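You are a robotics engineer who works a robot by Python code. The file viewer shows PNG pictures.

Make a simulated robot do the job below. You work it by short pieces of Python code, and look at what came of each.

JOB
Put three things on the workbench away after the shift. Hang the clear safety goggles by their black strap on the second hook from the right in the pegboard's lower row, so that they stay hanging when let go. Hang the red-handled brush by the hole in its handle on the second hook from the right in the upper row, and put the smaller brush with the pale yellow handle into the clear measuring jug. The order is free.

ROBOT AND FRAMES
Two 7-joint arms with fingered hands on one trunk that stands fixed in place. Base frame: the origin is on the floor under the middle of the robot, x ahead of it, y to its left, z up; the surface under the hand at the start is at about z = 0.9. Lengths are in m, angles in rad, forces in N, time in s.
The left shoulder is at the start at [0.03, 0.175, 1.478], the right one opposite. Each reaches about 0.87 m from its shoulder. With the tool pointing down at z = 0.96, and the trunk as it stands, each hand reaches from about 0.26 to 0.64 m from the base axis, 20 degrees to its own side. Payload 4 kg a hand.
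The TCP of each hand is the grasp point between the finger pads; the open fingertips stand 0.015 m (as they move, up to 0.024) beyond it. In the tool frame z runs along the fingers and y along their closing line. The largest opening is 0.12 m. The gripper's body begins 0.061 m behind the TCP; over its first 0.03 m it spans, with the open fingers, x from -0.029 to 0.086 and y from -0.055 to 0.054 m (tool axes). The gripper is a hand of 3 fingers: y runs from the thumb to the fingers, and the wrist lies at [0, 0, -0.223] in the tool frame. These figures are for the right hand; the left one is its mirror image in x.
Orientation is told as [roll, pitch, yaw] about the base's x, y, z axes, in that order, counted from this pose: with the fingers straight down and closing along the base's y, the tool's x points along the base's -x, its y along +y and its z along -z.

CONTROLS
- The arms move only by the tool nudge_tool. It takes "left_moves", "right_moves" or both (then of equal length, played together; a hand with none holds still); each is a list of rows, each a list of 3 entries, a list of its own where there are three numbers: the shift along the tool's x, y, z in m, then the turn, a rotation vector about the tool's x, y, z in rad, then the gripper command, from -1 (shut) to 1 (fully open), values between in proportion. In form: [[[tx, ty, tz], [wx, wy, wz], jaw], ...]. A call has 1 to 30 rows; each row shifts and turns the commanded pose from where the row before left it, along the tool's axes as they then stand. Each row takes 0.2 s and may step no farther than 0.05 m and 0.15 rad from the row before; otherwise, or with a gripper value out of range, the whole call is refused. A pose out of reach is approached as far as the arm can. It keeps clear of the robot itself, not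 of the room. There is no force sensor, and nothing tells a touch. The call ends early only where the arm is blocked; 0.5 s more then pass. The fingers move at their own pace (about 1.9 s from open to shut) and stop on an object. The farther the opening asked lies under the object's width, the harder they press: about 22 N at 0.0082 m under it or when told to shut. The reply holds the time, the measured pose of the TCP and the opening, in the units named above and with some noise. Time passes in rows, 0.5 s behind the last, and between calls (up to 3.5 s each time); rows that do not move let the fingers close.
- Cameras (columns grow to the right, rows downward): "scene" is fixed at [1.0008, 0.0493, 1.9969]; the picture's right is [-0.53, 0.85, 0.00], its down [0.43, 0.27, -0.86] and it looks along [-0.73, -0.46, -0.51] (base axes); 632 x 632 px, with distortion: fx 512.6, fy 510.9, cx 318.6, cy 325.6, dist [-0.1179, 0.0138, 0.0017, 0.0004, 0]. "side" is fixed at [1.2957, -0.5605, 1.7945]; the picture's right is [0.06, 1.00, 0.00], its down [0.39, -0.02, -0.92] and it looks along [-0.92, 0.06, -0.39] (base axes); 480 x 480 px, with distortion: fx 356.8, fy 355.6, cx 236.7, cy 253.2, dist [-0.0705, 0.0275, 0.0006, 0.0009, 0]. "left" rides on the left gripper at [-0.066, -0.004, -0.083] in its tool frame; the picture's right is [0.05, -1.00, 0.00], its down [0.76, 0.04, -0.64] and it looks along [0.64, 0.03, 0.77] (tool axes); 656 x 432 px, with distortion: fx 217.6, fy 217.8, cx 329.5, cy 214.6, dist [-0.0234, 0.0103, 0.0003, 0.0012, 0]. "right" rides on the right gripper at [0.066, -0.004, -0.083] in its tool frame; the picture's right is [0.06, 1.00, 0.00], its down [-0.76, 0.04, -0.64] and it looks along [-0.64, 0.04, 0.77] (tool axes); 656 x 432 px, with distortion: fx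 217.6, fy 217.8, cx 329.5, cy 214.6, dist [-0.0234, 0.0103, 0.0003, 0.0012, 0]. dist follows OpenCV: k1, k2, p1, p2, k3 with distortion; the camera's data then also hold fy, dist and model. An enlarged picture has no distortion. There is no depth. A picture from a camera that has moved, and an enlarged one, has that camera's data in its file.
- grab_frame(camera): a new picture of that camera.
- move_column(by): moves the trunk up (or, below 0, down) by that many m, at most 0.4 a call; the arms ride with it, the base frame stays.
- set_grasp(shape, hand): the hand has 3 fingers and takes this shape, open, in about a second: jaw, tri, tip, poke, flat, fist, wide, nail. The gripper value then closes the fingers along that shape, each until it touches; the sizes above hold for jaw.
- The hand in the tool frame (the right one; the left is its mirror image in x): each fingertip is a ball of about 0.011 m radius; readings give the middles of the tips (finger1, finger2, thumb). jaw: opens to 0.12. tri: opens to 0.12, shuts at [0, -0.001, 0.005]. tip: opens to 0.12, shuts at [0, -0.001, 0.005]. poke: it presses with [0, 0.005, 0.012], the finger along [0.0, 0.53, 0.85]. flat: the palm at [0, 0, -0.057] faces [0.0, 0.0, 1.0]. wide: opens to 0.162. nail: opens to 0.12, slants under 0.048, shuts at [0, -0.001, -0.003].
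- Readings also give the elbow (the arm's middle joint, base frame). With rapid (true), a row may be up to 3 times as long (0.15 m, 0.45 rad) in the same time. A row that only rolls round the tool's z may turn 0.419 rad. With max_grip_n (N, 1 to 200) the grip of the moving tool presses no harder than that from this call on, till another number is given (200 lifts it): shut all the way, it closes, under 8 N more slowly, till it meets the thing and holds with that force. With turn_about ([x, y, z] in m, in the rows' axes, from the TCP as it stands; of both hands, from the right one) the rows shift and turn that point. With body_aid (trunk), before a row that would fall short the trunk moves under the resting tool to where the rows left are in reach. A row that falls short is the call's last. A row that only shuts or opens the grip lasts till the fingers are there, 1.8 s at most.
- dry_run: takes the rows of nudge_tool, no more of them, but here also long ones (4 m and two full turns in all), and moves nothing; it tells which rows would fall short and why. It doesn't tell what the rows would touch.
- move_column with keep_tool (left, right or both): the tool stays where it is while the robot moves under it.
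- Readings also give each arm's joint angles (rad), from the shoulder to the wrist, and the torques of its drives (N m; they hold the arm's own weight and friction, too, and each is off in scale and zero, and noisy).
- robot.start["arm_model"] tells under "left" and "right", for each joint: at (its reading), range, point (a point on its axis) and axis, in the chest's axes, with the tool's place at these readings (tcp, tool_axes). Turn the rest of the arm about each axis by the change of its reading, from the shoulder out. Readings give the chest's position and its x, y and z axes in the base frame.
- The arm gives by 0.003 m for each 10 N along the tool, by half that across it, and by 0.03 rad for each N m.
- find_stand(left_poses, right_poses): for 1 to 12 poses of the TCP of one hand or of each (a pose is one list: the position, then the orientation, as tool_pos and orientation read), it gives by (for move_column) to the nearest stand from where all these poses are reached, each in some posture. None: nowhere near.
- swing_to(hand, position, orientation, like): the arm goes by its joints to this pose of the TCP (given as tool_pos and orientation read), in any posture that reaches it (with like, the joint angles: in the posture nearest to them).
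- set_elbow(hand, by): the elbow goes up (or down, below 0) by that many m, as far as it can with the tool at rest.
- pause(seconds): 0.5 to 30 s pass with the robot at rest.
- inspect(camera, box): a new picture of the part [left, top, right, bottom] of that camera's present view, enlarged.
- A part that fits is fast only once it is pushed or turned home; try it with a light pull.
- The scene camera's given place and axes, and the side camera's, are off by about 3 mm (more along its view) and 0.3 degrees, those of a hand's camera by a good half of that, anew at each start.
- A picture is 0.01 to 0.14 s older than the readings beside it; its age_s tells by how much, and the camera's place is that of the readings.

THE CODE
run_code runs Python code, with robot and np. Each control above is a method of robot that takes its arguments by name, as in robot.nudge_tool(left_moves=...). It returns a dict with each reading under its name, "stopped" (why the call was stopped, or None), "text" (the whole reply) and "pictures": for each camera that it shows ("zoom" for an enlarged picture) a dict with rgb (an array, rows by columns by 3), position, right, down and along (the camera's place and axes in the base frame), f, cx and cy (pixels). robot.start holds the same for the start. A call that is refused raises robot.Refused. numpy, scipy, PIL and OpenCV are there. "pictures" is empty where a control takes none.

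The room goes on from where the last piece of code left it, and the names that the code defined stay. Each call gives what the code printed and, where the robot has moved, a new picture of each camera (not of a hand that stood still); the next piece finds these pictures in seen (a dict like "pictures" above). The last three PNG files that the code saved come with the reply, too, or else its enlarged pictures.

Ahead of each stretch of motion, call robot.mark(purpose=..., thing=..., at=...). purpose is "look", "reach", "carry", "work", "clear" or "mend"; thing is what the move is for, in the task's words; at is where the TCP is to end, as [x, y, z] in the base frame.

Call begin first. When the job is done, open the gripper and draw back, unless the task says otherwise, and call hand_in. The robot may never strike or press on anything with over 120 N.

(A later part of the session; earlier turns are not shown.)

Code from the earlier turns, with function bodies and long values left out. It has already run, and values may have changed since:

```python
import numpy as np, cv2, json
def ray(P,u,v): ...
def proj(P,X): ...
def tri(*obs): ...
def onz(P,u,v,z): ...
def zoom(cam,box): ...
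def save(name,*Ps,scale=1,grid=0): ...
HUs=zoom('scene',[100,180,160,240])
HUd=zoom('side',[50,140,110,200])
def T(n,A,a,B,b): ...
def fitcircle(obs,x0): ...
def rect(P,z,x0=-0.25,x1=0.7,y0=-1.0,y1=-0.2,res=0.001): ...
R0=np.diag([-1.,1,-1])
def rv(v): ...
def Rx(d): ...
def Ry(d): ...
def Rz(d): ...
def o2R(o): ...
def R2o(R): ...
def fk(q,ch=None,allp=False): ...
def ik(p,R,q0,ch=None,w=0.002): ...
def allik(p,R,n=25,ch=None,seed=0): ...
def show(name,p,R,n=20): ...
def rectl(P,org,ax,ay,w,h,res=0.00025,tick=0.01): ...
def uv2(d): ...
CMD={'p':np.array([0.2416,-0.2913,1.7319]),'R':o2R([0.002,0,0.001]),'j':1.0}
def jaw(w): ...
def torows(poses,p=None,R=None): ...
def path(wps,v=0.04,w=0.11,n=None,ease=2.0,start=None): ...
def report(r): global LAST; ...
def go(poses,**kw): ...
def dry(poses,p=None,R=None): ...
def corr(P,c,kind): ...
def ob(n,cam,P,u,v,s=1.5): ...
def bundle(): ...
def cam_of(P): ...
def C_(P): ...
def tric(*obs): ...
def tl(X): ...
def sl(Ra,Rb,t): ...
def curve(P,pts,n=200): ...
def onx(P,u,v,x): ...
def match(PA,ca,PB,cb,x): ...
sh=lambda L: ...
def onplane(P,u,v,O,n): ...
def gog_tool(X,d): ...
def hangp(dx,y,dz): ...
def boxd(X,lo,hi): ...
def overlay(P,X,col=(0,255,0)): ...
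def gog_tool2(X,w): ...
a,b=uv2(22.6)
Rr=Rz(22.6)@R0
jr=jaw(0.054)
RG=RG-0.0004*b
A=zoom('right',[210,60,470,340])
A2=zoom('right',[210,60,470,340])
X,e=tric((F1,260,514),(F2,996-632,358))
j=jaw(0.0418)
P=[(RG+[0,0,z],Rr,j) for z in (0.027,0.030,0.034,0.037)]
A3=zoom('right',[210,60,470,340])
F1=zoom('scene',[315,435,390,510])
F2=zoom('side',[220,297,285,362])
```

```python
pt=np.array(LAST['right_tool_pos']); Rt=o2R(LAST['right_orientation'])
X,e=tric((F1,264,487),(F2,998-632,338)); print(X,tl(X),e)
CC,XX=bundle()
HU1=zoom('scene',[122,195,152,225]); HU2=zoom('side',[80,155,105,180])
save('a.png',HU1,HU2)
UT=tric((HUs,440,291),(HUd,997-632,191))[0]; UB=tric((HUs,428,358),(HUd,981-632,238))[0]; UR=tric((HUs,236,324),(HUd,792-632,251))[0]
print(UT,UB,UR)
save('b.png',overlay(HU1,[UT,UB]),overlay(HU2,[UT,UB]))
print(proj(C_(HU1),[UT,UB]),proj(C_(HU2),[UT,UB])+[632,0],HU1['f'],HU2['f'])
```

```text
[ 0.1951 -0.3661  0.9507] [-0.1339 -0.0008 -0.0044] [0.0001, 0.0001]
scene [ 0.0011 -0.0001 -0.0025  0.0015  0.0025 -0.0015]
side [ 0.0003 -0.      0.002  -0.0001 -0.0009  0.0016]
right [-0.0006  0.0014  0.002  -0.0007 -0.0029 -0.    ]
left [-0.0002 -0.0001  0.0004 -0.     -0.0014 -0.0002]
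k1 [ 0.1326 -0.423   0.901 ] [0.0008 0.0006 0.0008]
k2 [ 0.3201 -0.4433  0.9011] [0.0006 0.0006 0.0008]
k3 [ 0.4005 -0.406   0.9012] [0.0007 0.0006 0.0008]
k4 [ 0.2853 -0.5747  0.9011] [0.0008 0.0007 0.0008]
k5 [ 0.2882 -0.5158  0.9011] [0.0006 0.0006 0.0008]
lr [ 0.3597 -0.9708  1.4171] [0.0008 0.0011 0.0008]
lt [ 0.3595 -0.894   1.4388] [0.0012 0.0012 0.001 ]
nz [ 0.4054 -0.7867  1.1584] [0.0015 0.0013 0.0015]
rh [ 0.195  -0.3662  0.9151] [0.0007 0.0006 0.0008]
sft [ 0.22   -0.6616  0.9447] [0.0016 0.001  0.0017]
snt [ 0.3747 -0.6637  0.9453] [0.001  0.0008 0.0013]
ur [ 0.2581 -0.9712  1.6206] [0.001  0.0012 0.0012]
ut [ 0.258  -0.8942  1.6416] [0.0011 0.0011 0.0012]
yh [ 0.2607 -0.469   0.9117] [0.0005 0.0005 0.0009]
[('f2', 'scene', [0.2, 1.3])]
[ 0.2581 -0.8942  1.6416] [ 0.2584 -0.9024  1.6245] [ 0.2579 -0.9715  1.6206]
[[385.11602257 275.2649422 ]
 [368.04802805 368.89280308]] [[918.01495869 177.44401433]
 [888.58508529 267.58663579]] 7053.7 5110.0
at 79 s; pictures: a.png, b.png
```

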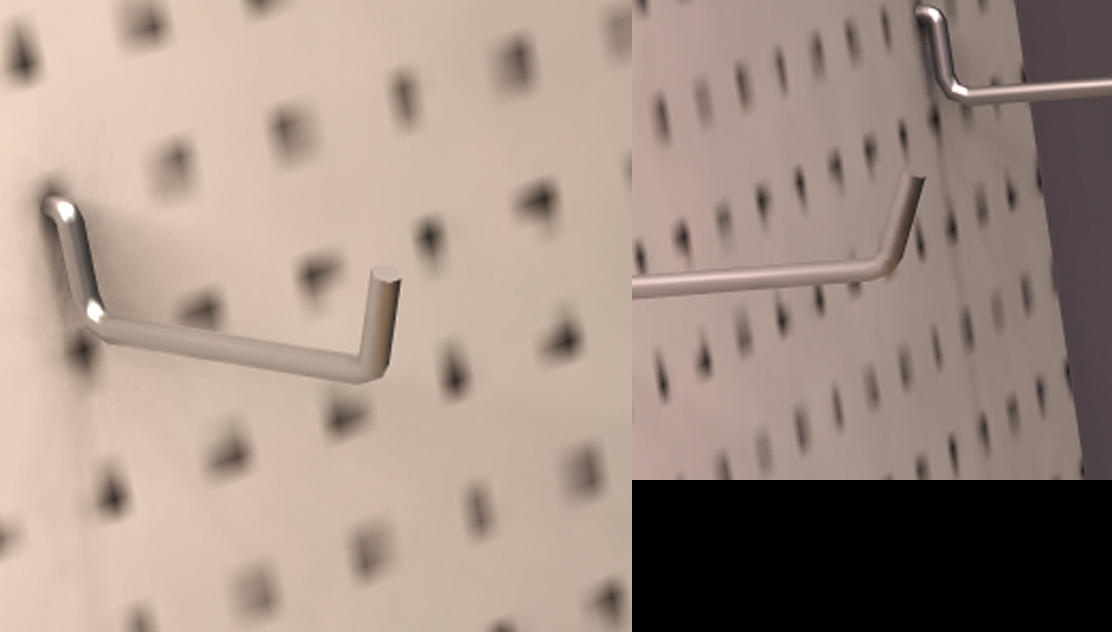

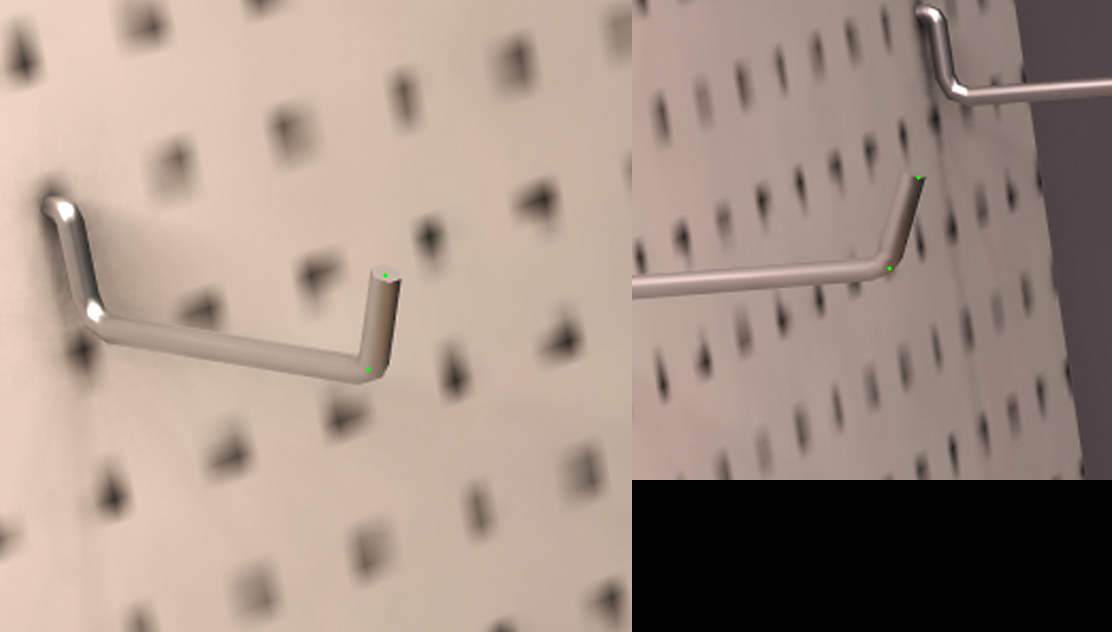

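```python
UT,e=tric((HU1,386,274),(HU2,915-632,177)); UB,e2=tric((HU1,371,372),(HU2,888-632,267)); print(UT,e,UB,e2)
td=(UT-UB)/np.linalg.norm(UT-UB); pd=(UB-UR)/np.linalg.norm(UB-UR); print(td,pd,np.degrees(np.arctan2(td[2],td[1])),np.degrees(np.arctan2(pd[2],pd[1])))
ET=np.degrees(np.arctan2(td[2],td[1])); EP=np.degrees(np.arctan2(pd[2],pd[1]))
d2=lambda e:np.array([np.cos(np.radians(e)),np.sin(np.radians(e))])
wire=np.vstack([np.linspace(d2(ET)*18.8,d2(ET)*1.5,70),np.linspace(d2(ET)*1.5,-d2(EP)*1.5,10),np.linspace(-d2(EP)*1.5,-d2(EP)*50,200)])
def clear(c,e,t=13,Dh=9,r=2.45):
    ax=d2(e); n=np.array([-ax[1],ax[0]]); w=wire-c; s=np.abs(w@ax)-t/2; u=w@n
    dd=lambda du:np.where((s>0)&(du>0),np.hypot(s,du),np.maximum(s,du))
    return min(dd(Dh/2-u).min(),dd(Dh/2+u).min())-r
from scipy.optimize import minimize
for s in (14,10,8,6,4,2,0,-2,-4,-6,-8,-10,-14):
    base=d2(ET)*s if s>0 else d2(EP)*s
    e0=np.interp(s,[-7,7],[EP,ET]); ax=d2(e0); n=np.array([-ax[1],ax[0]])
    best=max(((clear(base+n*o,e),o,e) for o in np.arange(-1,3,0.1) for e in np.arange(0,70,1.5)))
    print(s,'clear %.2f off %.1f elev %.1f'%best,(base+n*best[1]).round(1))
HT=np.array([-0.1339,-0.0008,-0.0044]); HM=HT+[0,0,0.0065]
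def holepose(c,e,phi=0):
    R=Rx(-(90-e))@Rz(-90+phi)@R0
    return np.array(c)-R@HM,R
ch=np.array([0.0005,-0.0005,1.477]); j=CMD['j']
for phi in (0,15):
    pP,RP=holepose(UT+td*(0.0065+0.014),ET-3,phi)
    st=(CMD['p']+[0,0,0.115],CMD['R'],j)
    PC=path([([0.15,-0.50,1.25],sl(Rr,RP,0.42),j),([0.215,-0.63,1.49],sl(Rr,RP,0.88),j),(pP+[-0.005,0.04,0.0],RP,j),(pP,RP,j)],v=0.034,w=0.1,ease=3,start=st)
    q=np.array(LAST['right_joint angles']); print('phi',phi,len(PC))
    for i,(p,R,_) in enumerate(PC):
        q,e=ik(p,R,q,ch)
        if i%3==0 or i==len(PC)-1: print(p.round(3),q.round(2),round(e,4),fk(q,ch,True)[2][3].round(2))
    for s,e0 in [(0.008,ET-3),(0.004,55),(0.002,45),(0,34),(-0.002,22),(-0.004,12),(-0.008,6),(-0.025,5)]:
        p,R=holepose(UB+(td*s if s>0 else pd*s),e0,phi); q,e=ik(p,R,q,ch); print('  ',e0,p.round(3),q.round(2),round(e,4))
```

```text
[ 0.2573 -0.895   1.6415] [0.0001, 0.0001] [ 0.2579 -0.9025  1.6242] [0.0004, 0.0004]
[-0.0318044   0.39755505  0.91702697] [0.         0.99864171 0.05210305] 66.56201347203145 2.9866369904752035
14 clear 1.99 off -0.0 elev 66.0 [ 5.6 12.8]
10 clear 1.99 off -0.0 elev 66.0 [4.  9.2]
8 clear 1.46 off -0.0 elev 61.5 [3.2 7.3]
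6 clear 0.77 off 0.3 elev 54.0 [2.1 5.6]
4 clear 0.33 off 0.8 elev 46.5 [1.  4.2]
2 clear 0.16 off 1.6 elev 40.5 [-0.3  3. ]
0 clear 0.13 off 2.7 elev 34.5 [-1.5  2.2]
-2 clear 0.14 off 1.7 elev 28.5 [-2.7  1.4]
-4 clear 0.36 off 0.8 elev 22.5 [-4.2  0.6]
-6 clear 0.79 off 0.3 elev 15.0 [-6. -0.]
-8 clear 1.45 off -0.0 elev 7.5 [-8.  -0.4]
-10 clear 2.05 off -0.0 elev 3.0 [-10.   -0.5]
-14 clear 2.05 off -0.0 elev 3.0 [-14.   -0.7]
phi 0 27
[ 0.074 -0.418  1.063] [ 0.35  1.57 -1.22  2.36 -0.97 -1.21 -1.65] 0.0 [ 0.33 -0.31  1.42]
[ 0.097 -0.438  1.112] [ 0.3   1.41 -1.31  2.41 -1.08 -1.18 -1.44] 0.0 [ 0.34 -0.31  1.47]
[ 0.124 -0.467  1.178] [ 0.18  1.23 -1.48  2.44 -1.24 -1.13 -1.09] 0.0 [ 0.33 -0.3   1.55]
[ 0.149 -0.499  1.247] [ 0.03  1.11 -1.69  2.41 -1.43 -1.09 -0.66] 0.0 [ 0.33 -0.27  1.6 ]
[ 0.171 -0.534  1.321] [-0.08  1.08 -1.91  2.3  -1.61 -1.12 -0.18] 0.0 [ 0.32 -0.24  1.63]
[ 0.191 -0.575  1.399] [-0.11  1.09 -2.09  2.12 -1.76 -1.21  0.29] 0.0 [ 0.32 -0.23  1.64]
[ 0.211 -0.621  1.477] [-0.05  1.08 -2.21  1.85 -1.85 -1.32  0.76] 0.0 [ 0.31 -0.25  1.64]
[ 0.234 -0.671  1.558] [ 0.09  0.98 -2.25  1.44 -1.91 -1.46  1.14] 0.0 [ 0.29 -0.29  1.65]
[ 0.255 -0.744  1.603] [ 0.43  0.85 -2.12  0.84 -1.87 -1.58  1.53] 0.0 [ 0.23 -0.37  1.65]
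[ 0.257 -0.766  1.603] [ 0.59  0.82 -2.04  0.62 -1.83 -1.6   1.63] 0.0 [ 0.21 -0.4   1.65]
   63.56201347203145 [ 0.258 -0.778  1.574] [ 0.59  0.87 -2.02  0.68 -1.81 -1.55  1.6 ] 0.0
   55 [ 0.259 -0.79   1.553] [ 0.44  0.98 -2.1   1.   -1.77 -1.33  1.45] 0.0
   45 [ 0.259 -0.806  1.533] [ 0.36  1.09 -2.11  1.22 -1.66 -1.09  1.34] 0.0
   34 [ 0.259 -0.826  1.514] [ 0.34  1.19 -2.09  1.36 -1.47 -0.86  1.21] 0.0
   22 [ 0.259 -0.852  1.501] [ 0.38  1.32 -2.08  1.41 -1.19 -0.65  1.07] 0.0
   12 [ 0.259 -0.877  1.493] [ 0.47  1.45 -2.12  1.39 -0.9  -0.52  0.98] 0.0
   6 [ 0.259 -0.894  1.491] [ 0.55  1.52 -2.16  1.33 -0.75 -0.43  0.97] 0.0
   5 [ 0.259 -0.914  1.49 ] [ 0.6   1.49 -2.15  1.22 -0.77 -0.37  0.99] 0.0
phi 15 25
[ 0.074 -0.419  1.064] [ 0.35  1.57 -1.22  2.36 -0.97 -1.21 -1.65] 0.0 [ 0.33 -0.31  1.42]
[ 0.1   -0.441  1.121] [ 0.28  1.4  -1.33  2.42 -1.09 -1.18 -1.43] 0.0 [ 0.34 -0.31  1.48]
[ 0.131 -0.475  1.197] [ 0.13  1.21 -1.54  2.44 -1.29 -1.12 -1.04] 0.0 [ 0.33 -0.29  1.56]
[ 0.159 -0.513  1.277] [-0.03  1.12 -1.79  2.37 -1.51 -1.11 -0.57] 0.0 [ 0.33 -0.25  1.61]
[ 0.188 -0.555  1.362] [-0.11  1.12 -2.02  2.2  -1.7  -1.18 -0.06] 0.0 [ 0.32 -0.23  1.63]
[ 0.21  -0.602  1.447] [-0.08  1.11 -2.17  1.94 -1.82 -1.29  0.4 ] 0.0 [ 0.32 -0.24  1.63]
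[ 0.216 -0.655  1.531] [ 0.04  1.01 -2.25  1.6  -1.9  -1.41  0.75] 0.0 [ 0.3  -0.28  1.65]
[ 0.217 -0.721  1.603] [ 0.3   0.86 -2.19  1.1  -1.92 -1.54  1.08] 0.0 [ 0.25 -0.35  1.66]
[ 0.223 -0.77   1.605] [ 0.58  0.8  -2.04  0.73 -1.85 -1.59  1.26] 0.0 [ 0.2  -0.4   1.65]
   63.56201347203145 [ 0.224 -0.782  1.576] [ 0.59  0.85 -2.01  0.78 -1.83 -1.53  1.24] 0.0
   55 [ 0.224 -0.794  1.555] [ 0.45  0.95 -2.08  1.06 -1.77 -1.31  1.1 ] 0.0
   45 [ 0.224 -0.809  1.536] [ 0.37  1.05 -2.09  1.27 -1.64 -1.08  0.98] 0.0
   34 [ 0.224 -0.828  1.518] [ 0.35  1.15 -2.07  1.42 -1.43 -0.86  0.83] 0.0
   22 [ 0.224 -0.854  1.505] [ 0.4   1.28 -2.06  1.48 -1.1  -0.68  0.66] 0.0
   12 [ 0.224 -0.878  1.498] [ 0.49  1.42 -2.1   1.46 -0.78 -0.58  0.57] 0.0
   6 [ 0.224 -0.895  1.495] [ 0.57  1.5  -2.15  1.4  -0.61 -0.5   0.54] 0.0
   5 [ 0.224 -0.914  1.494] [ 0.62  1.49 -2.14  1.3  -0.6  -0.45  0.56] 0.0
at 79 s; pictures: none, as the robot has not moved
```

```python
td=np.array([0,np.cos(np.radians(65.5)),np.sin(np.radians(65.5))]); ET=65.5
UT=np.array([0.2576,-0.8948,1.6415]); UB=np.array([0.2578,-0.9026,1.6243])
pP,RP=holepose(UT+td*(0.0065+0.014),ET-2,0)
robot.mark(purpose='carry',thing='red-handled brush',at=pP.round(4).tolist())
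c0=LAST['chest position'][2]; print(LAST['trunk travel left (down, up)'])
r=robot.move_column(by=0.115); CMD['p']=CMD['p']+[0,0,0.115]; report(r)
PC=path([([0.155,-0.515,1.25],sl(Rr,RP,0.42),j),([0.215,-0.635,1.49],sl(Rr,RP,0.88),j),(pP+[-0.005,0.04,0.0],RP,j),(pP,RP,j)],v=0.034,w=0.1,ease=3)
for p,R,_ in PC[-7:]: print(p.round(3),(p+R@(HT+[-0.018,0,0.013])-UT).round(3))
r=dry(PC)
A4=zoom('right',[210,60,470,340]); save('a.png',A4,scale=1.5)
```

```text
[-0.425, 0.115]
t 80.5 stopped None pos [ 0.0726 -0.4162  1.0605] ori [-0.002, -0.002, 0.393] w 0.0463
  err [0.0004 0.0009 0.0007] [-0.0011 -0.0026 -0.0014] q [0.353, 1.587, -1.213, 2.353, -0.956, -1.211, -1.667] tq [-3.65, -13.4, -3.56, 3.22, -0.03, -0.05, -0.07]
  tips [[0.0143, 0.0339, -0.0028], [-0.0165, 0.034, -0.0028], [-0.0001, -0.034, -0.0049]] elbow [0.3308, -0.3065, 1.41] chest [-0.0001, -0.0011, 1.4781]
[ 0.226 -0.657  1.529] [-0.007  0.099 -0.057]
[ 0.234 -0.672  1.557] [-0.005  0.083 -0.028]
[ 0.243 -0.691  1.583] [-0.004  0.064 -0.   ]
[ 0.251 -0.717  1.601] [-0.004  0.038  0.019]
[ 0.256 -0.744  1.602] [-0.002  0.011  0.021]
[ 0.258 -0.76   1.602] [-0.001 -0.005  0.021]
[ 0.258 -0.766  1.602] [ 0.    -0.011  0.021]
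27 every row is in reach
right fingertips at the last pose, as now bent (base frame): [[0.292, -0.75, 1.599], [0.292, -0.778, 1.613], [0.224, -0.763, 1.607]]
at 81 s; pictures: scene, right, left, side, a.png
```

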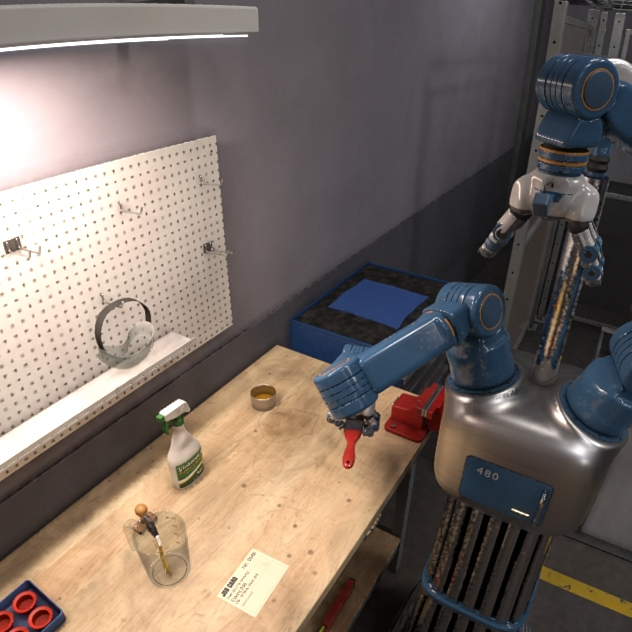

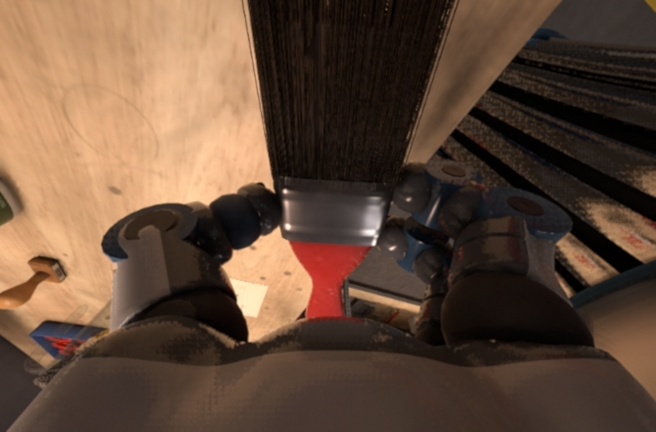

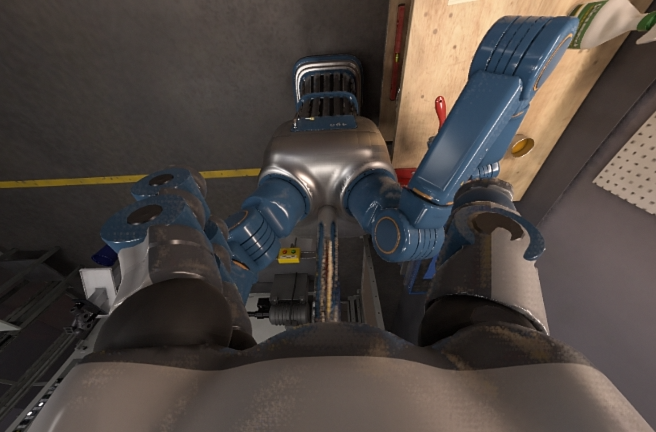

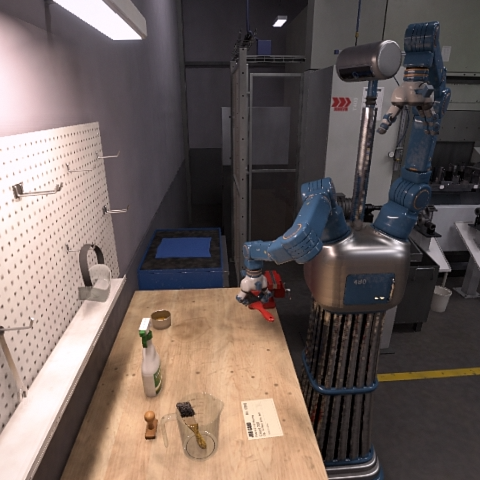

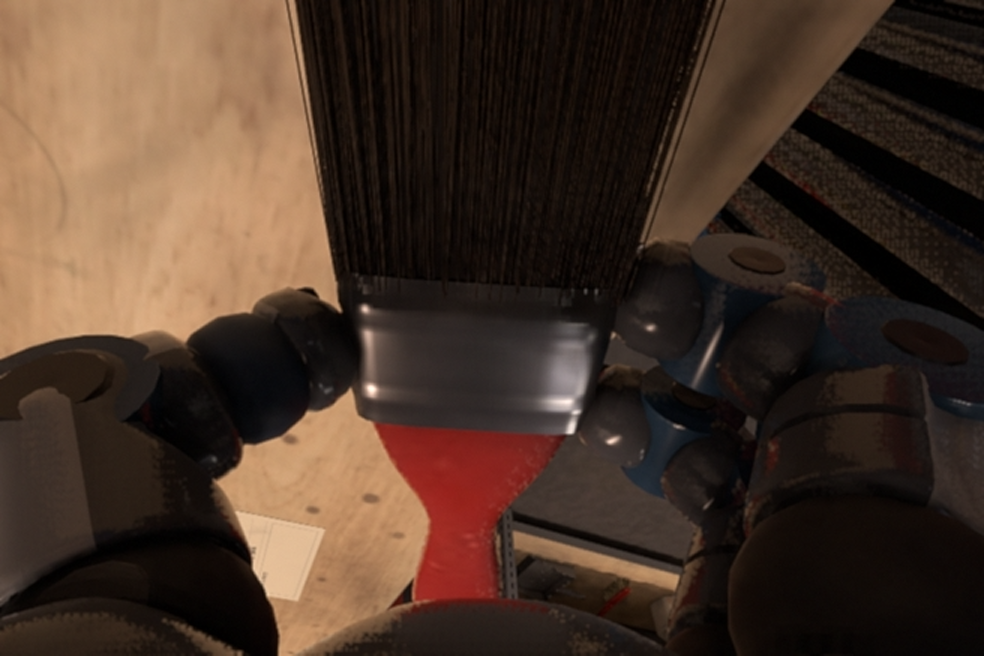

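```python
r=go(PC)
def look():
    global K1,K2,A5,pt,Rt
    K1=zoom('scene',[122,186,170,234]); K2=zoom('side',[80,140,125,185]); A5=zoom('right',[210,60,470,340])
    pt=np.array(LAST['right_tool_pos']); Rt=o2R(LAST['right_orientation'])
    save('a.png',A5,scale=1.0); save('c.png',K1,K2,scale=1.3)
    for n,X in (('hole top pred',pt+Rt@HT),('tip',UT),('bend',UB)):
        print(n,(proj(C_(K1),X)[0]*1.3).round(1),((proj(C_(K2),X)[0]+[632,0])*1.3).round(1))
look()
```

```text
t 86.3 stopped None pos [ 0.2562 -0.7661  1.6034] ori [-0.001, -0.458, -1.573] w 0.0463
  err [-0.0022 -0.0006  0.0011] [ 0.0045  0.0009 -0.0026] q [0.579, 0.801, -1.986, 0.616, -1.89, -1.592, 1.637] tq [-4.19, -20.15, -2.72, -0.76, 0.05, 0.61, -0.07]
  tips [[0.0143, 0.0339, -0.0028], [-0.0165, 0.034, -0.0028], [-0.0001, -0.034, -0.0049]] elbow [0.2066, -0.403, 1.6521] chest [-0.0002, -0.0013, 1.4779]
hole top pred [376.1 193.5] [1075.9  197.4]
tip [342.2 361.9] [1039.8  322.3]
bend [325.  471.4] [1014.8  405.8]
at 86 s; pictures: scene, right, side, a.png, c.png
```

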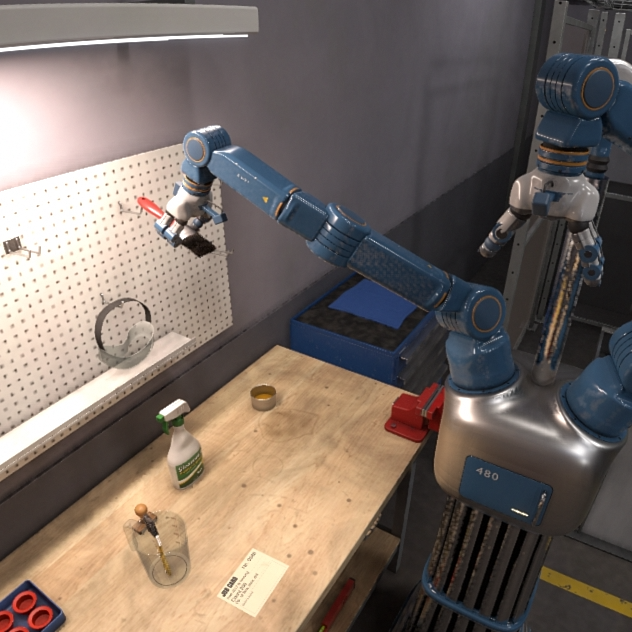

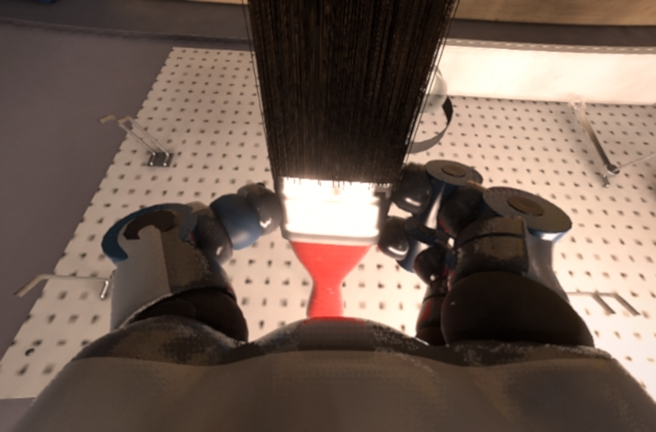

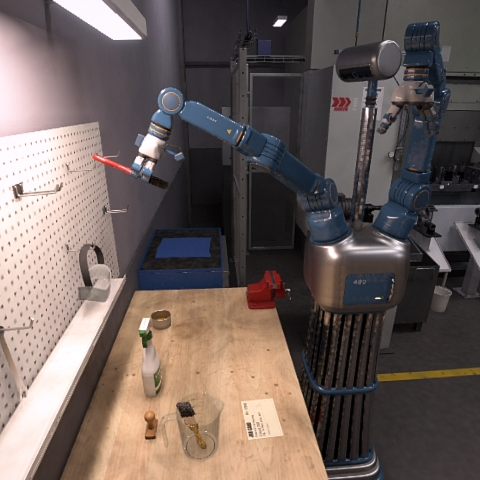

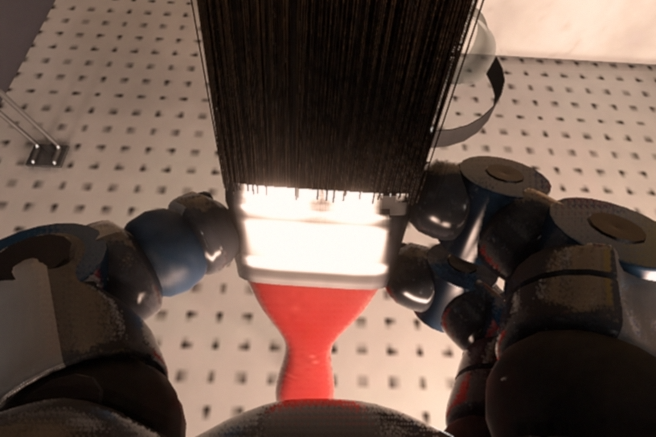

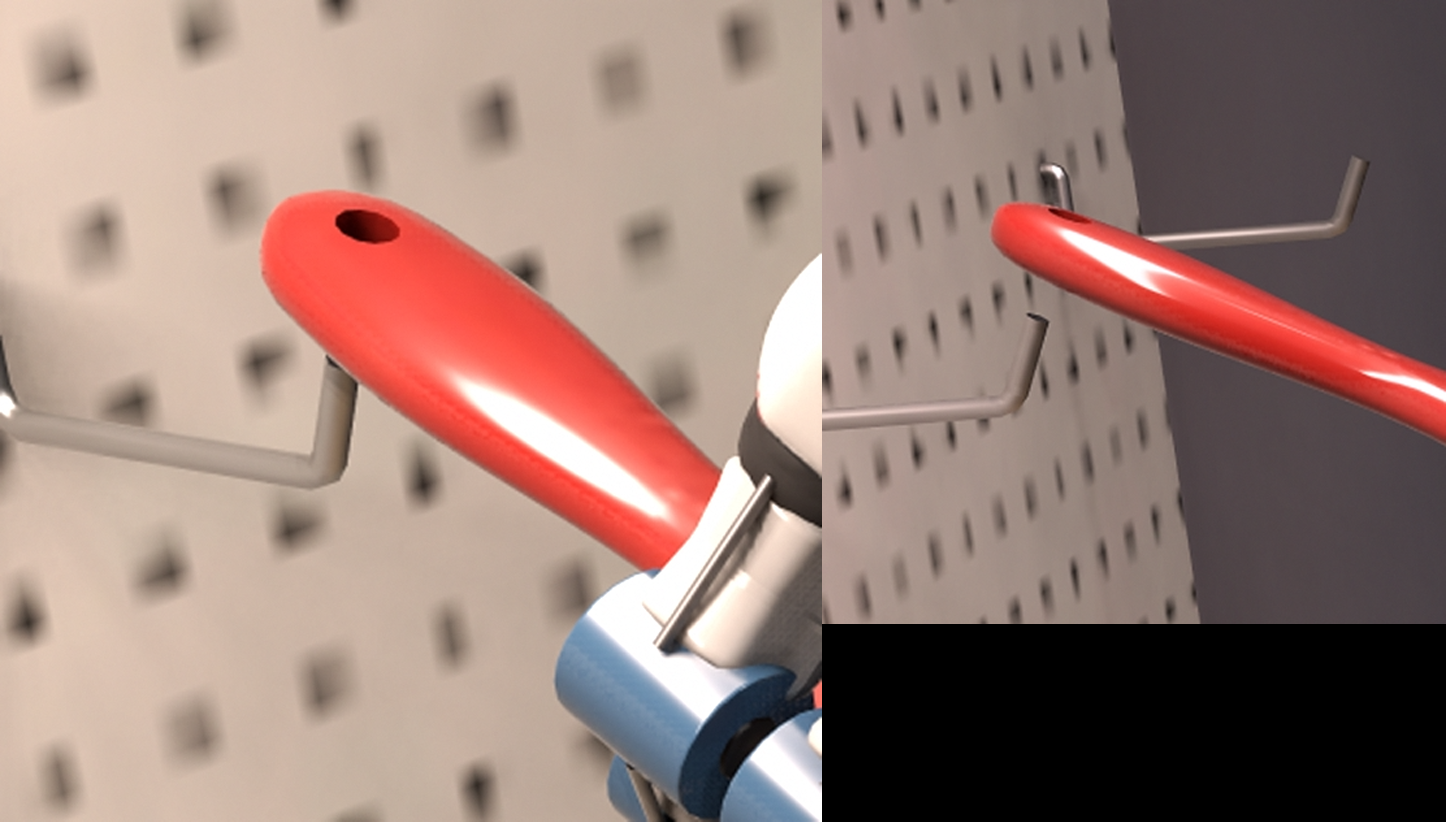

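```python
def crop(P,c,h=60,s=6):
    im=np.ascontiguousarray(P['rgb']); M=np.array([[s,0,(h-c[0])*s],[0,s,(h-c[1])*s]],float)
    o=cv2.warpAffine(im,M,(2*h*s,2*h*s),flags=cv2.INTER_CUBIC); return o
save('a.png',crop(K1,(275,225),h=70,s=5),crop(K2,(180,205),h=70,s=5))
Hh,e=tric((K1,367/1.3,226/1.3),(K2,1070/1.3-632,215/1.3)); print(Hh,e,tl(Hh))
Tt,e=tric((K1,341/1.3,360/1.3),(K2,1038/1.3-632,318/1.3)); print(Tt,e)
print('tool coords of tip rel. hole top',Rt.T@(Tt-Hh))
```

```text
[ 0.2569 -0.8853  1.6628] [0.0005, 0.0005] [-0.1332  0.001  -0.0006]
[ 0.2577 -0.8949  1.6421] [0.0003, 0.0003]
tool coords of tip rel. hole top [0.0005436  0.00084396 0.0228097 ]
at 86 s; pictures: a.png
```

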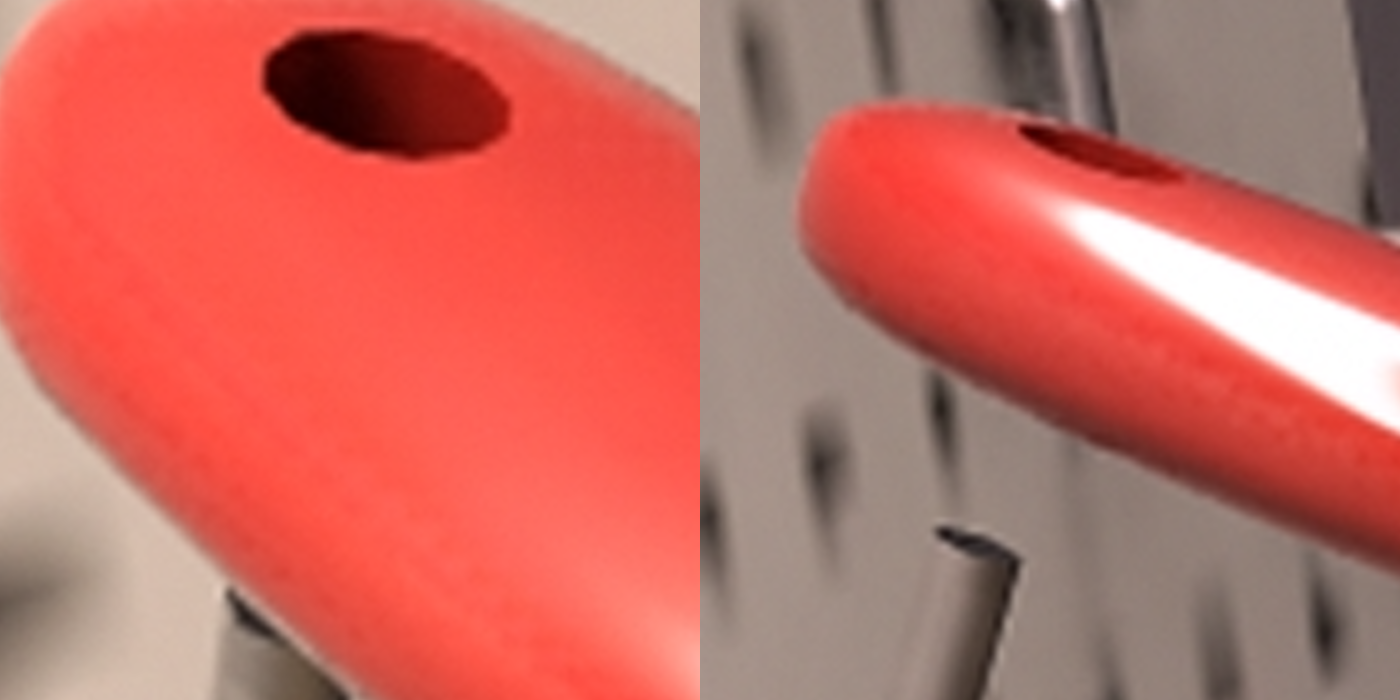

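```python
UT=np.array([0.2576,-0.8949,1.6419]); UB=np.array([0.2578,-0.9026,1.6245])
def hole_now(k1,k2):
    H,e=tric((K1,k1[0]/1.3,k1[1]/1.3),(K2,k2[0]/1.3-632,k2[1]/1.3)); 
    ax=Rt@np.array([0,0.03,1.0]); M=H+0.0065*ax
    print('hole top',H,e,'tool',tl(H),'mid-tip: along %.1f, x %.1f, across %.1f mm'%(1e3*(M-UT)@td,1e3*(M-UT)[0],1e3*(M-UT)@np.cross([1,0,0],td)), 'mid-bend',((M-UB)*1e3).round(1))
    return M
M=hole_now((366.9,225.9),(1068.6,215))
tgt=UT+td*0.0083
dp=tgt-M; print(dp)
robot.mark(purpose='carry',thing='red-handled brush',at=[0.258,-0.925,1.49])
p0=CMD['p'].copy(); R_=CMD['R']
r=go([(p0+dp*f,R_,j) for f in (0.25,0.6,0.9,1.0,1.0)])
look()
```

```text
hole top [ 0.2567 -0.8856  1.6627] [0.0005, 0.0005] tool [-0.1334  0.0008 -0.0004] mid-tip: along 16.3, x -0.7, across 0.4 mm mid-bend [-0.9 14.1 32.4]
[ 0.00071783 -0.00298354 -0.00741705]
t 87.4 stopped None pos [ 0.2589 -0.7688  1.5956] ori [-0.001, -0.458, -1.569] w 0.0463
  err [-0.0002 -0.0003  0.0007] [0.0045 0.0009 0.0014] q [0.578, 0.815, -1.981, 0.634, -1.885, -1.574, 1.628] tq [-3.38, -19.66, -2.85, -1.21, 0.01, 0.53, -0.01]
  tips [[0.0143, 0.0339, -0.0028], [-0.0165, 0.034, -0.0028], [-0.0001, -0.034, -0.0049]] elbow [0.2071, -0.4012, 1.6465] chest [0.0, -0.0012, 1.4779]
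hole top pred [354.8 251.4] [1064.  238.]
tip [341.2 359. ] [1039.1  320.3]
bend [324.8 470. ] [1014.7  404.9]
at 87 s; pictures: scene, right, side, a.png, c.png
```

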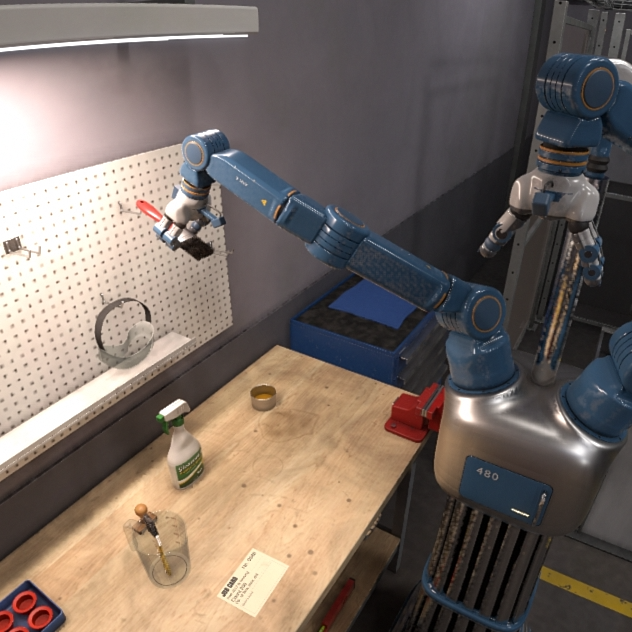

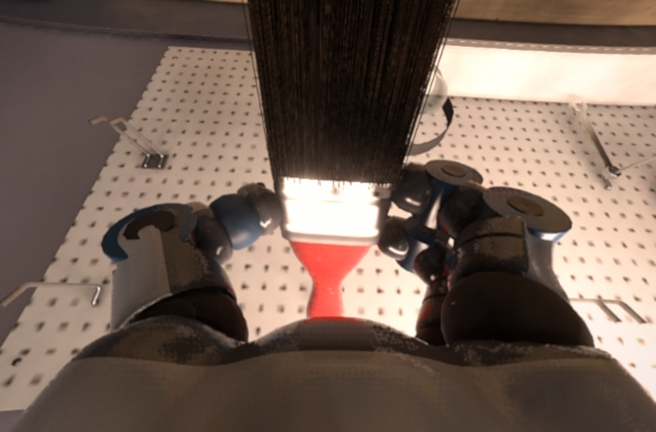

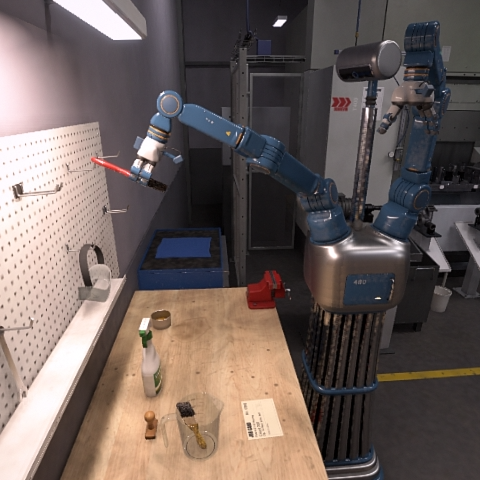

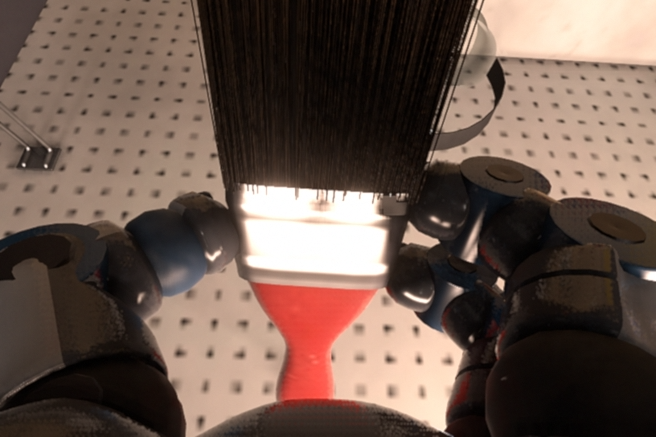

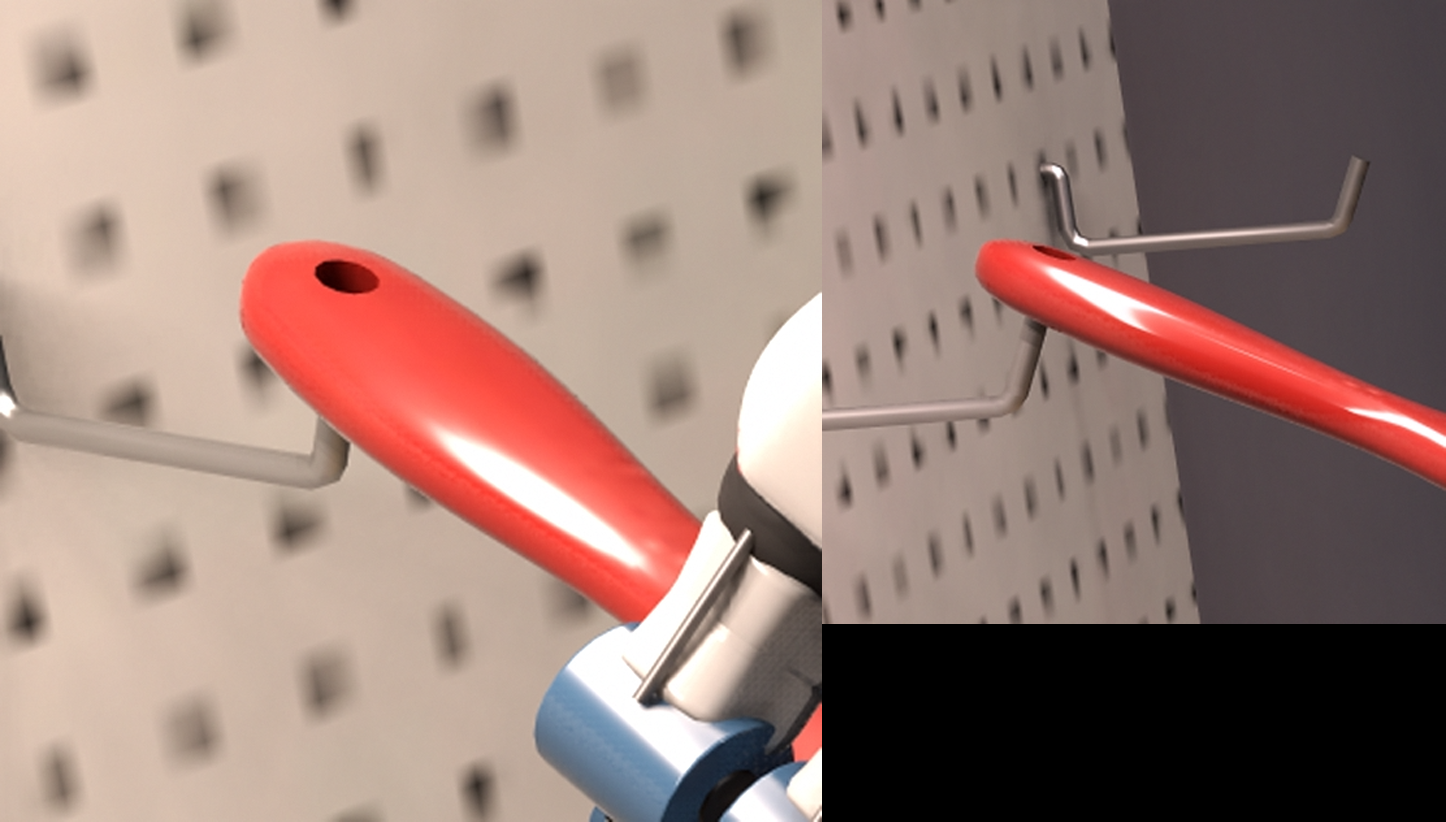

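```python
def blob(P,c,h=32,thr=185):
    im=P['rgb'].astype(float); x,y=int(c[0]),int(c[1]); roi=im[y-h:y+h,x-h:x+h]
    m=((roi[...,0]<thr)&(roi[...,1]<0.45*roi[...,0]+12)).astype(np.uint8)
    n,lab,st,ce=cv2.connectedComponentsWithStats(m)
    k=1+np.argmin([np.linalg.norm(ce[i]-h)+(1000 if st[i,4]<20 else 0) for i in range(1,n)])
    return ce[k]+[x-h,y-h],st[k]
c1,s1=blob(K1,(347/1.3,277/1.3)); c2,s2=blob(K2,(1054/1.3-632,252/1.3),h=24); print(c1*1.3,s1,(c2+[632,0])*1.3,s2)
M=hole_now(c1*1.3,(c2+[632,0])*1.3)
save('a.png',crop(K1,(262,250),h=70,s=5),crop(K2,(175,225),h=70,s=5))
```

```text
[345.39771547 276.50986501] [  8  19  49  26 963] [1055.075    252.59375] [  8  19  40  13 208]
hole top [ 0.2593 -0.8888  1.6556] [0.0004, 0.0004] tool [-0.1342  0.0002 -0.0008] mid-tip: along 8.5, x 1.9, across 0.3 mm mid-bend [ 1.7 10.9 25.3]
at 87 s; pictures: a.png
```

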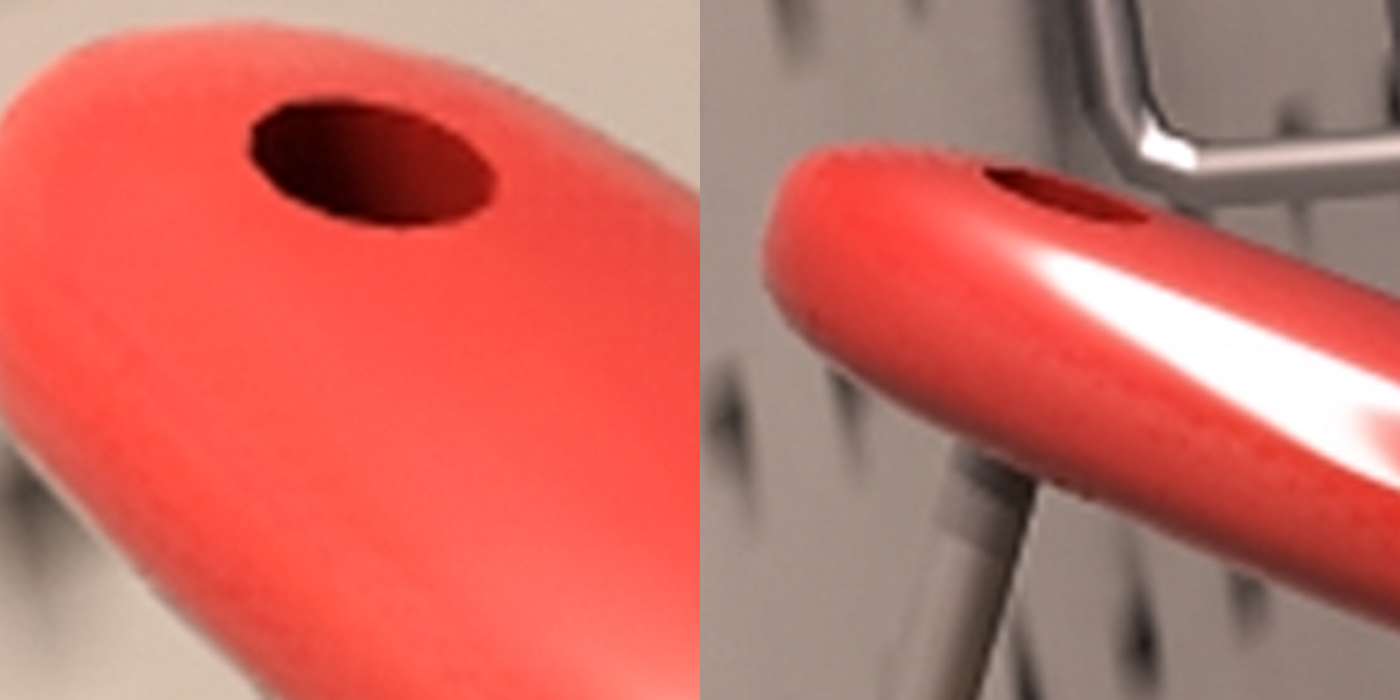

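```python
M=hole_now((346.8,276.4),(1053.5,252.2))
ac=np.cross([1,0,0],td)
p0=CMD['p'].copy(); lat=np.array([-0.0012,0,0])-0.0003*ac
P=[(p0+lat*f-td*d,R_,j) for f,d in ((0.7,0),(1,0.0005),(1,0.002),(1,0.004),(1,0.006),(1,0.0075),(1,0.008))]
r=go(P)
HT=np.array([-0.1338,0.0002,-0.0007])
look()
```

```text
hole top [ 0.2587 -0.8893  1.6555] [0.0005, 0.0005] tool [-0.1346 -0.0004 -0.0004] mid-tip: along 8.2, x 1.3, across 0.7 mm mid-bend [ 1.1 10.4 25.2]
t 88.9 stopped None pos [ 0.2575 -0.7706  1.5879] ori [-0.001, -0.458, -1.569] w 0.0463
  err [-0.0004  0.001   0.0004] [0.0045 0.0009 0.0014] q [0.571, 0.827, -1.979, 0.661, -1.883, -1.557, 1.614] tq [-3.87, -19.8, -3.13, -0.85, -0.02, 0.59, -0.05]
  tips [[0.0143, 0.0339, -0.0028], [-0.0165, 0.034, -0.0028], [-0.0001, -0.034, -0.0049]] elbow [0.2106, -0.3994, 1.6487] chest [0.0, -0.0013, 1.4779]
hole top pred [354.6 324.6] [1056.6  292.1]
tip [341.2 359. ] [1039.1  320.3]
bend [324.8 470. ] [1014.7  404.9]
at 89 s; pictures: scene, right, side, a.png, c.png
```

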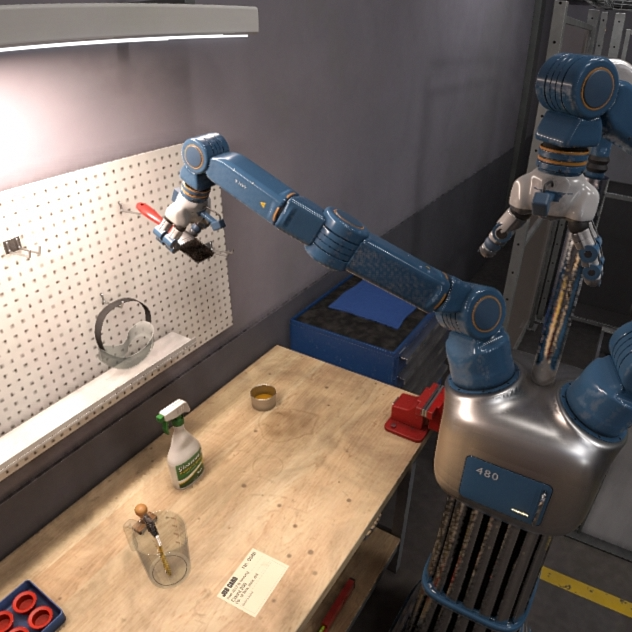

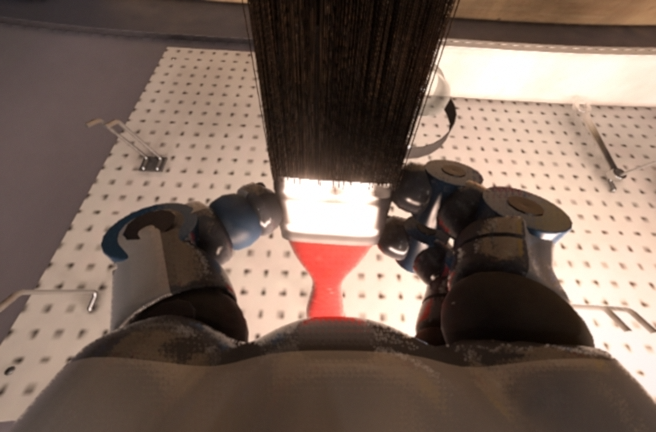

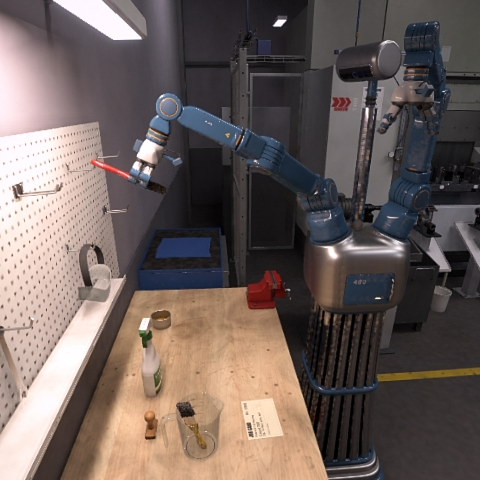

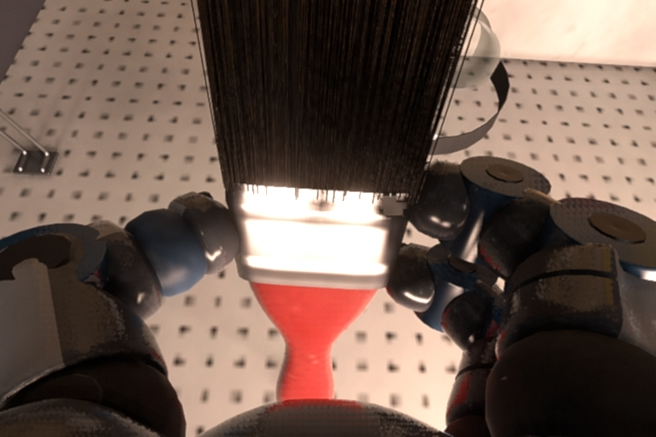

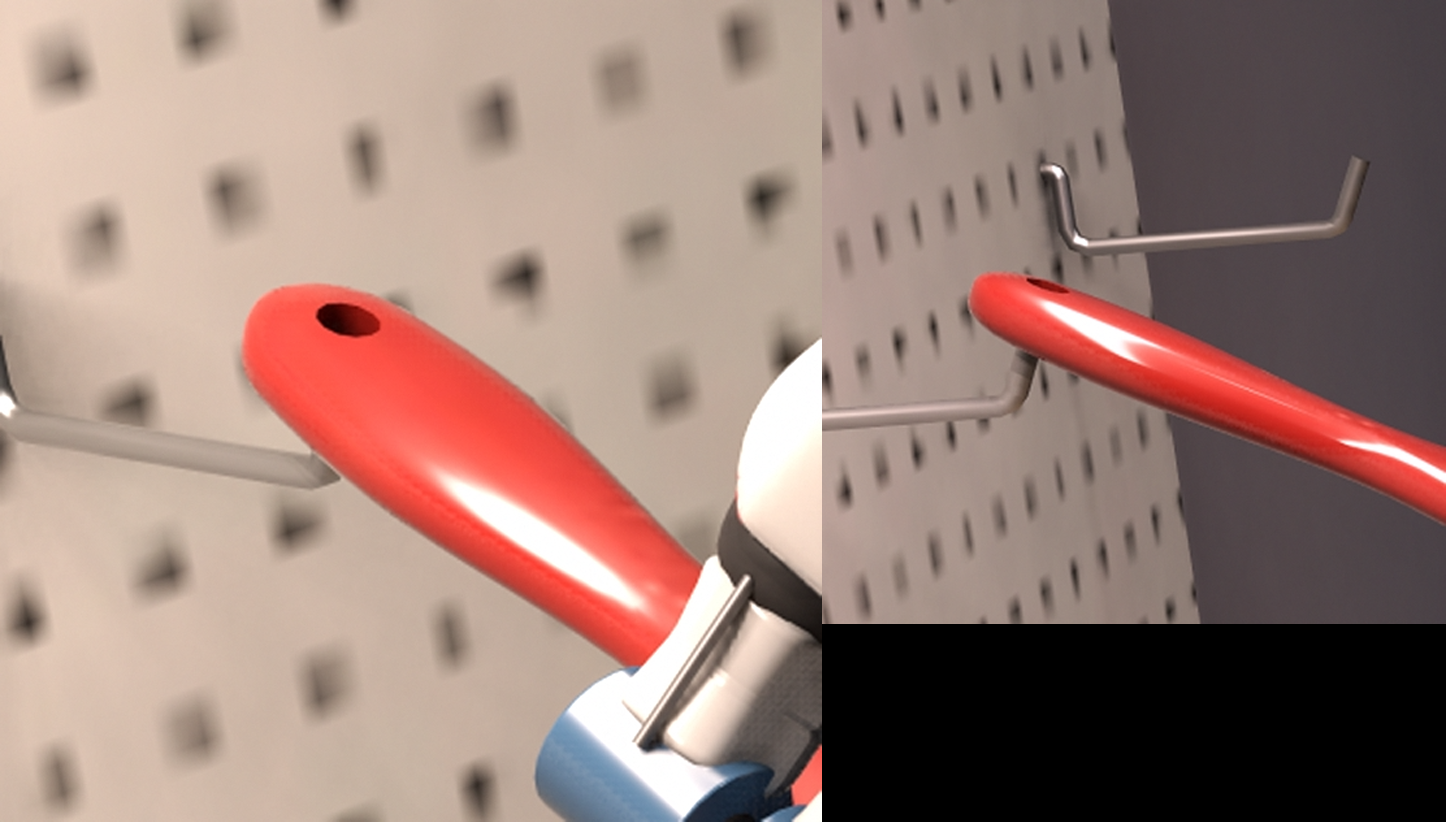

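```python
M=hole_now((348.5,320),(1047.5,286))
tgt=UB+td*0.0098
dp=tgt-M; print(dp)
p0=CMD['p'].copy()
r=go([(p0+dp*f,R_,j) for f in (0.15,0.4,0.65,0.88,1.0)])
look()
```

```text
hole top [ 0.2576 -0.8919  1.6485] [0.0005, 0.0005] tool [-1.356e-01 -1.000e-04 -7.000e-04] mid-tip: along 0.8, x 0.2, across 0.2 mm mid-bend [-0.   7.8 18.2]
[ 6.33759299e-06 -3.76225643e-03 -9.25210665e-03]
t 90.3 stopped None pos [ 0.258  -0.7753  1.5772] ori [-0.001, -0.459, -1.569] w 0.0463
  err [ 0.0001  0.     -0.001 ] [0.0035 0.0009 0.0014] q [0.565, 0.845, -1.976, 0.695, -1.88, -1.534, 1.597] tq [-3.95, -19.62, -3.09, -1.0, -0.01, 0.37, -0.05]
  tips [[0.0143, 0.0339, -0.0028], [-0.0165, 0.034, -0.0028], [-0.0001, -0.034, -0.0049]] elbow [0.2117, -0.4018, 1.643] chest [0.0, -0.0012, 1.4779]
hole top pred [342.5 393.7] [1041.3  344.2]
tip [341.2 359. ] [1039.1  320.3]
bend [324.8 470. ] [1014.7  404.9]
at 90 s; pictures: scene, right, side, a.png, c.png
```

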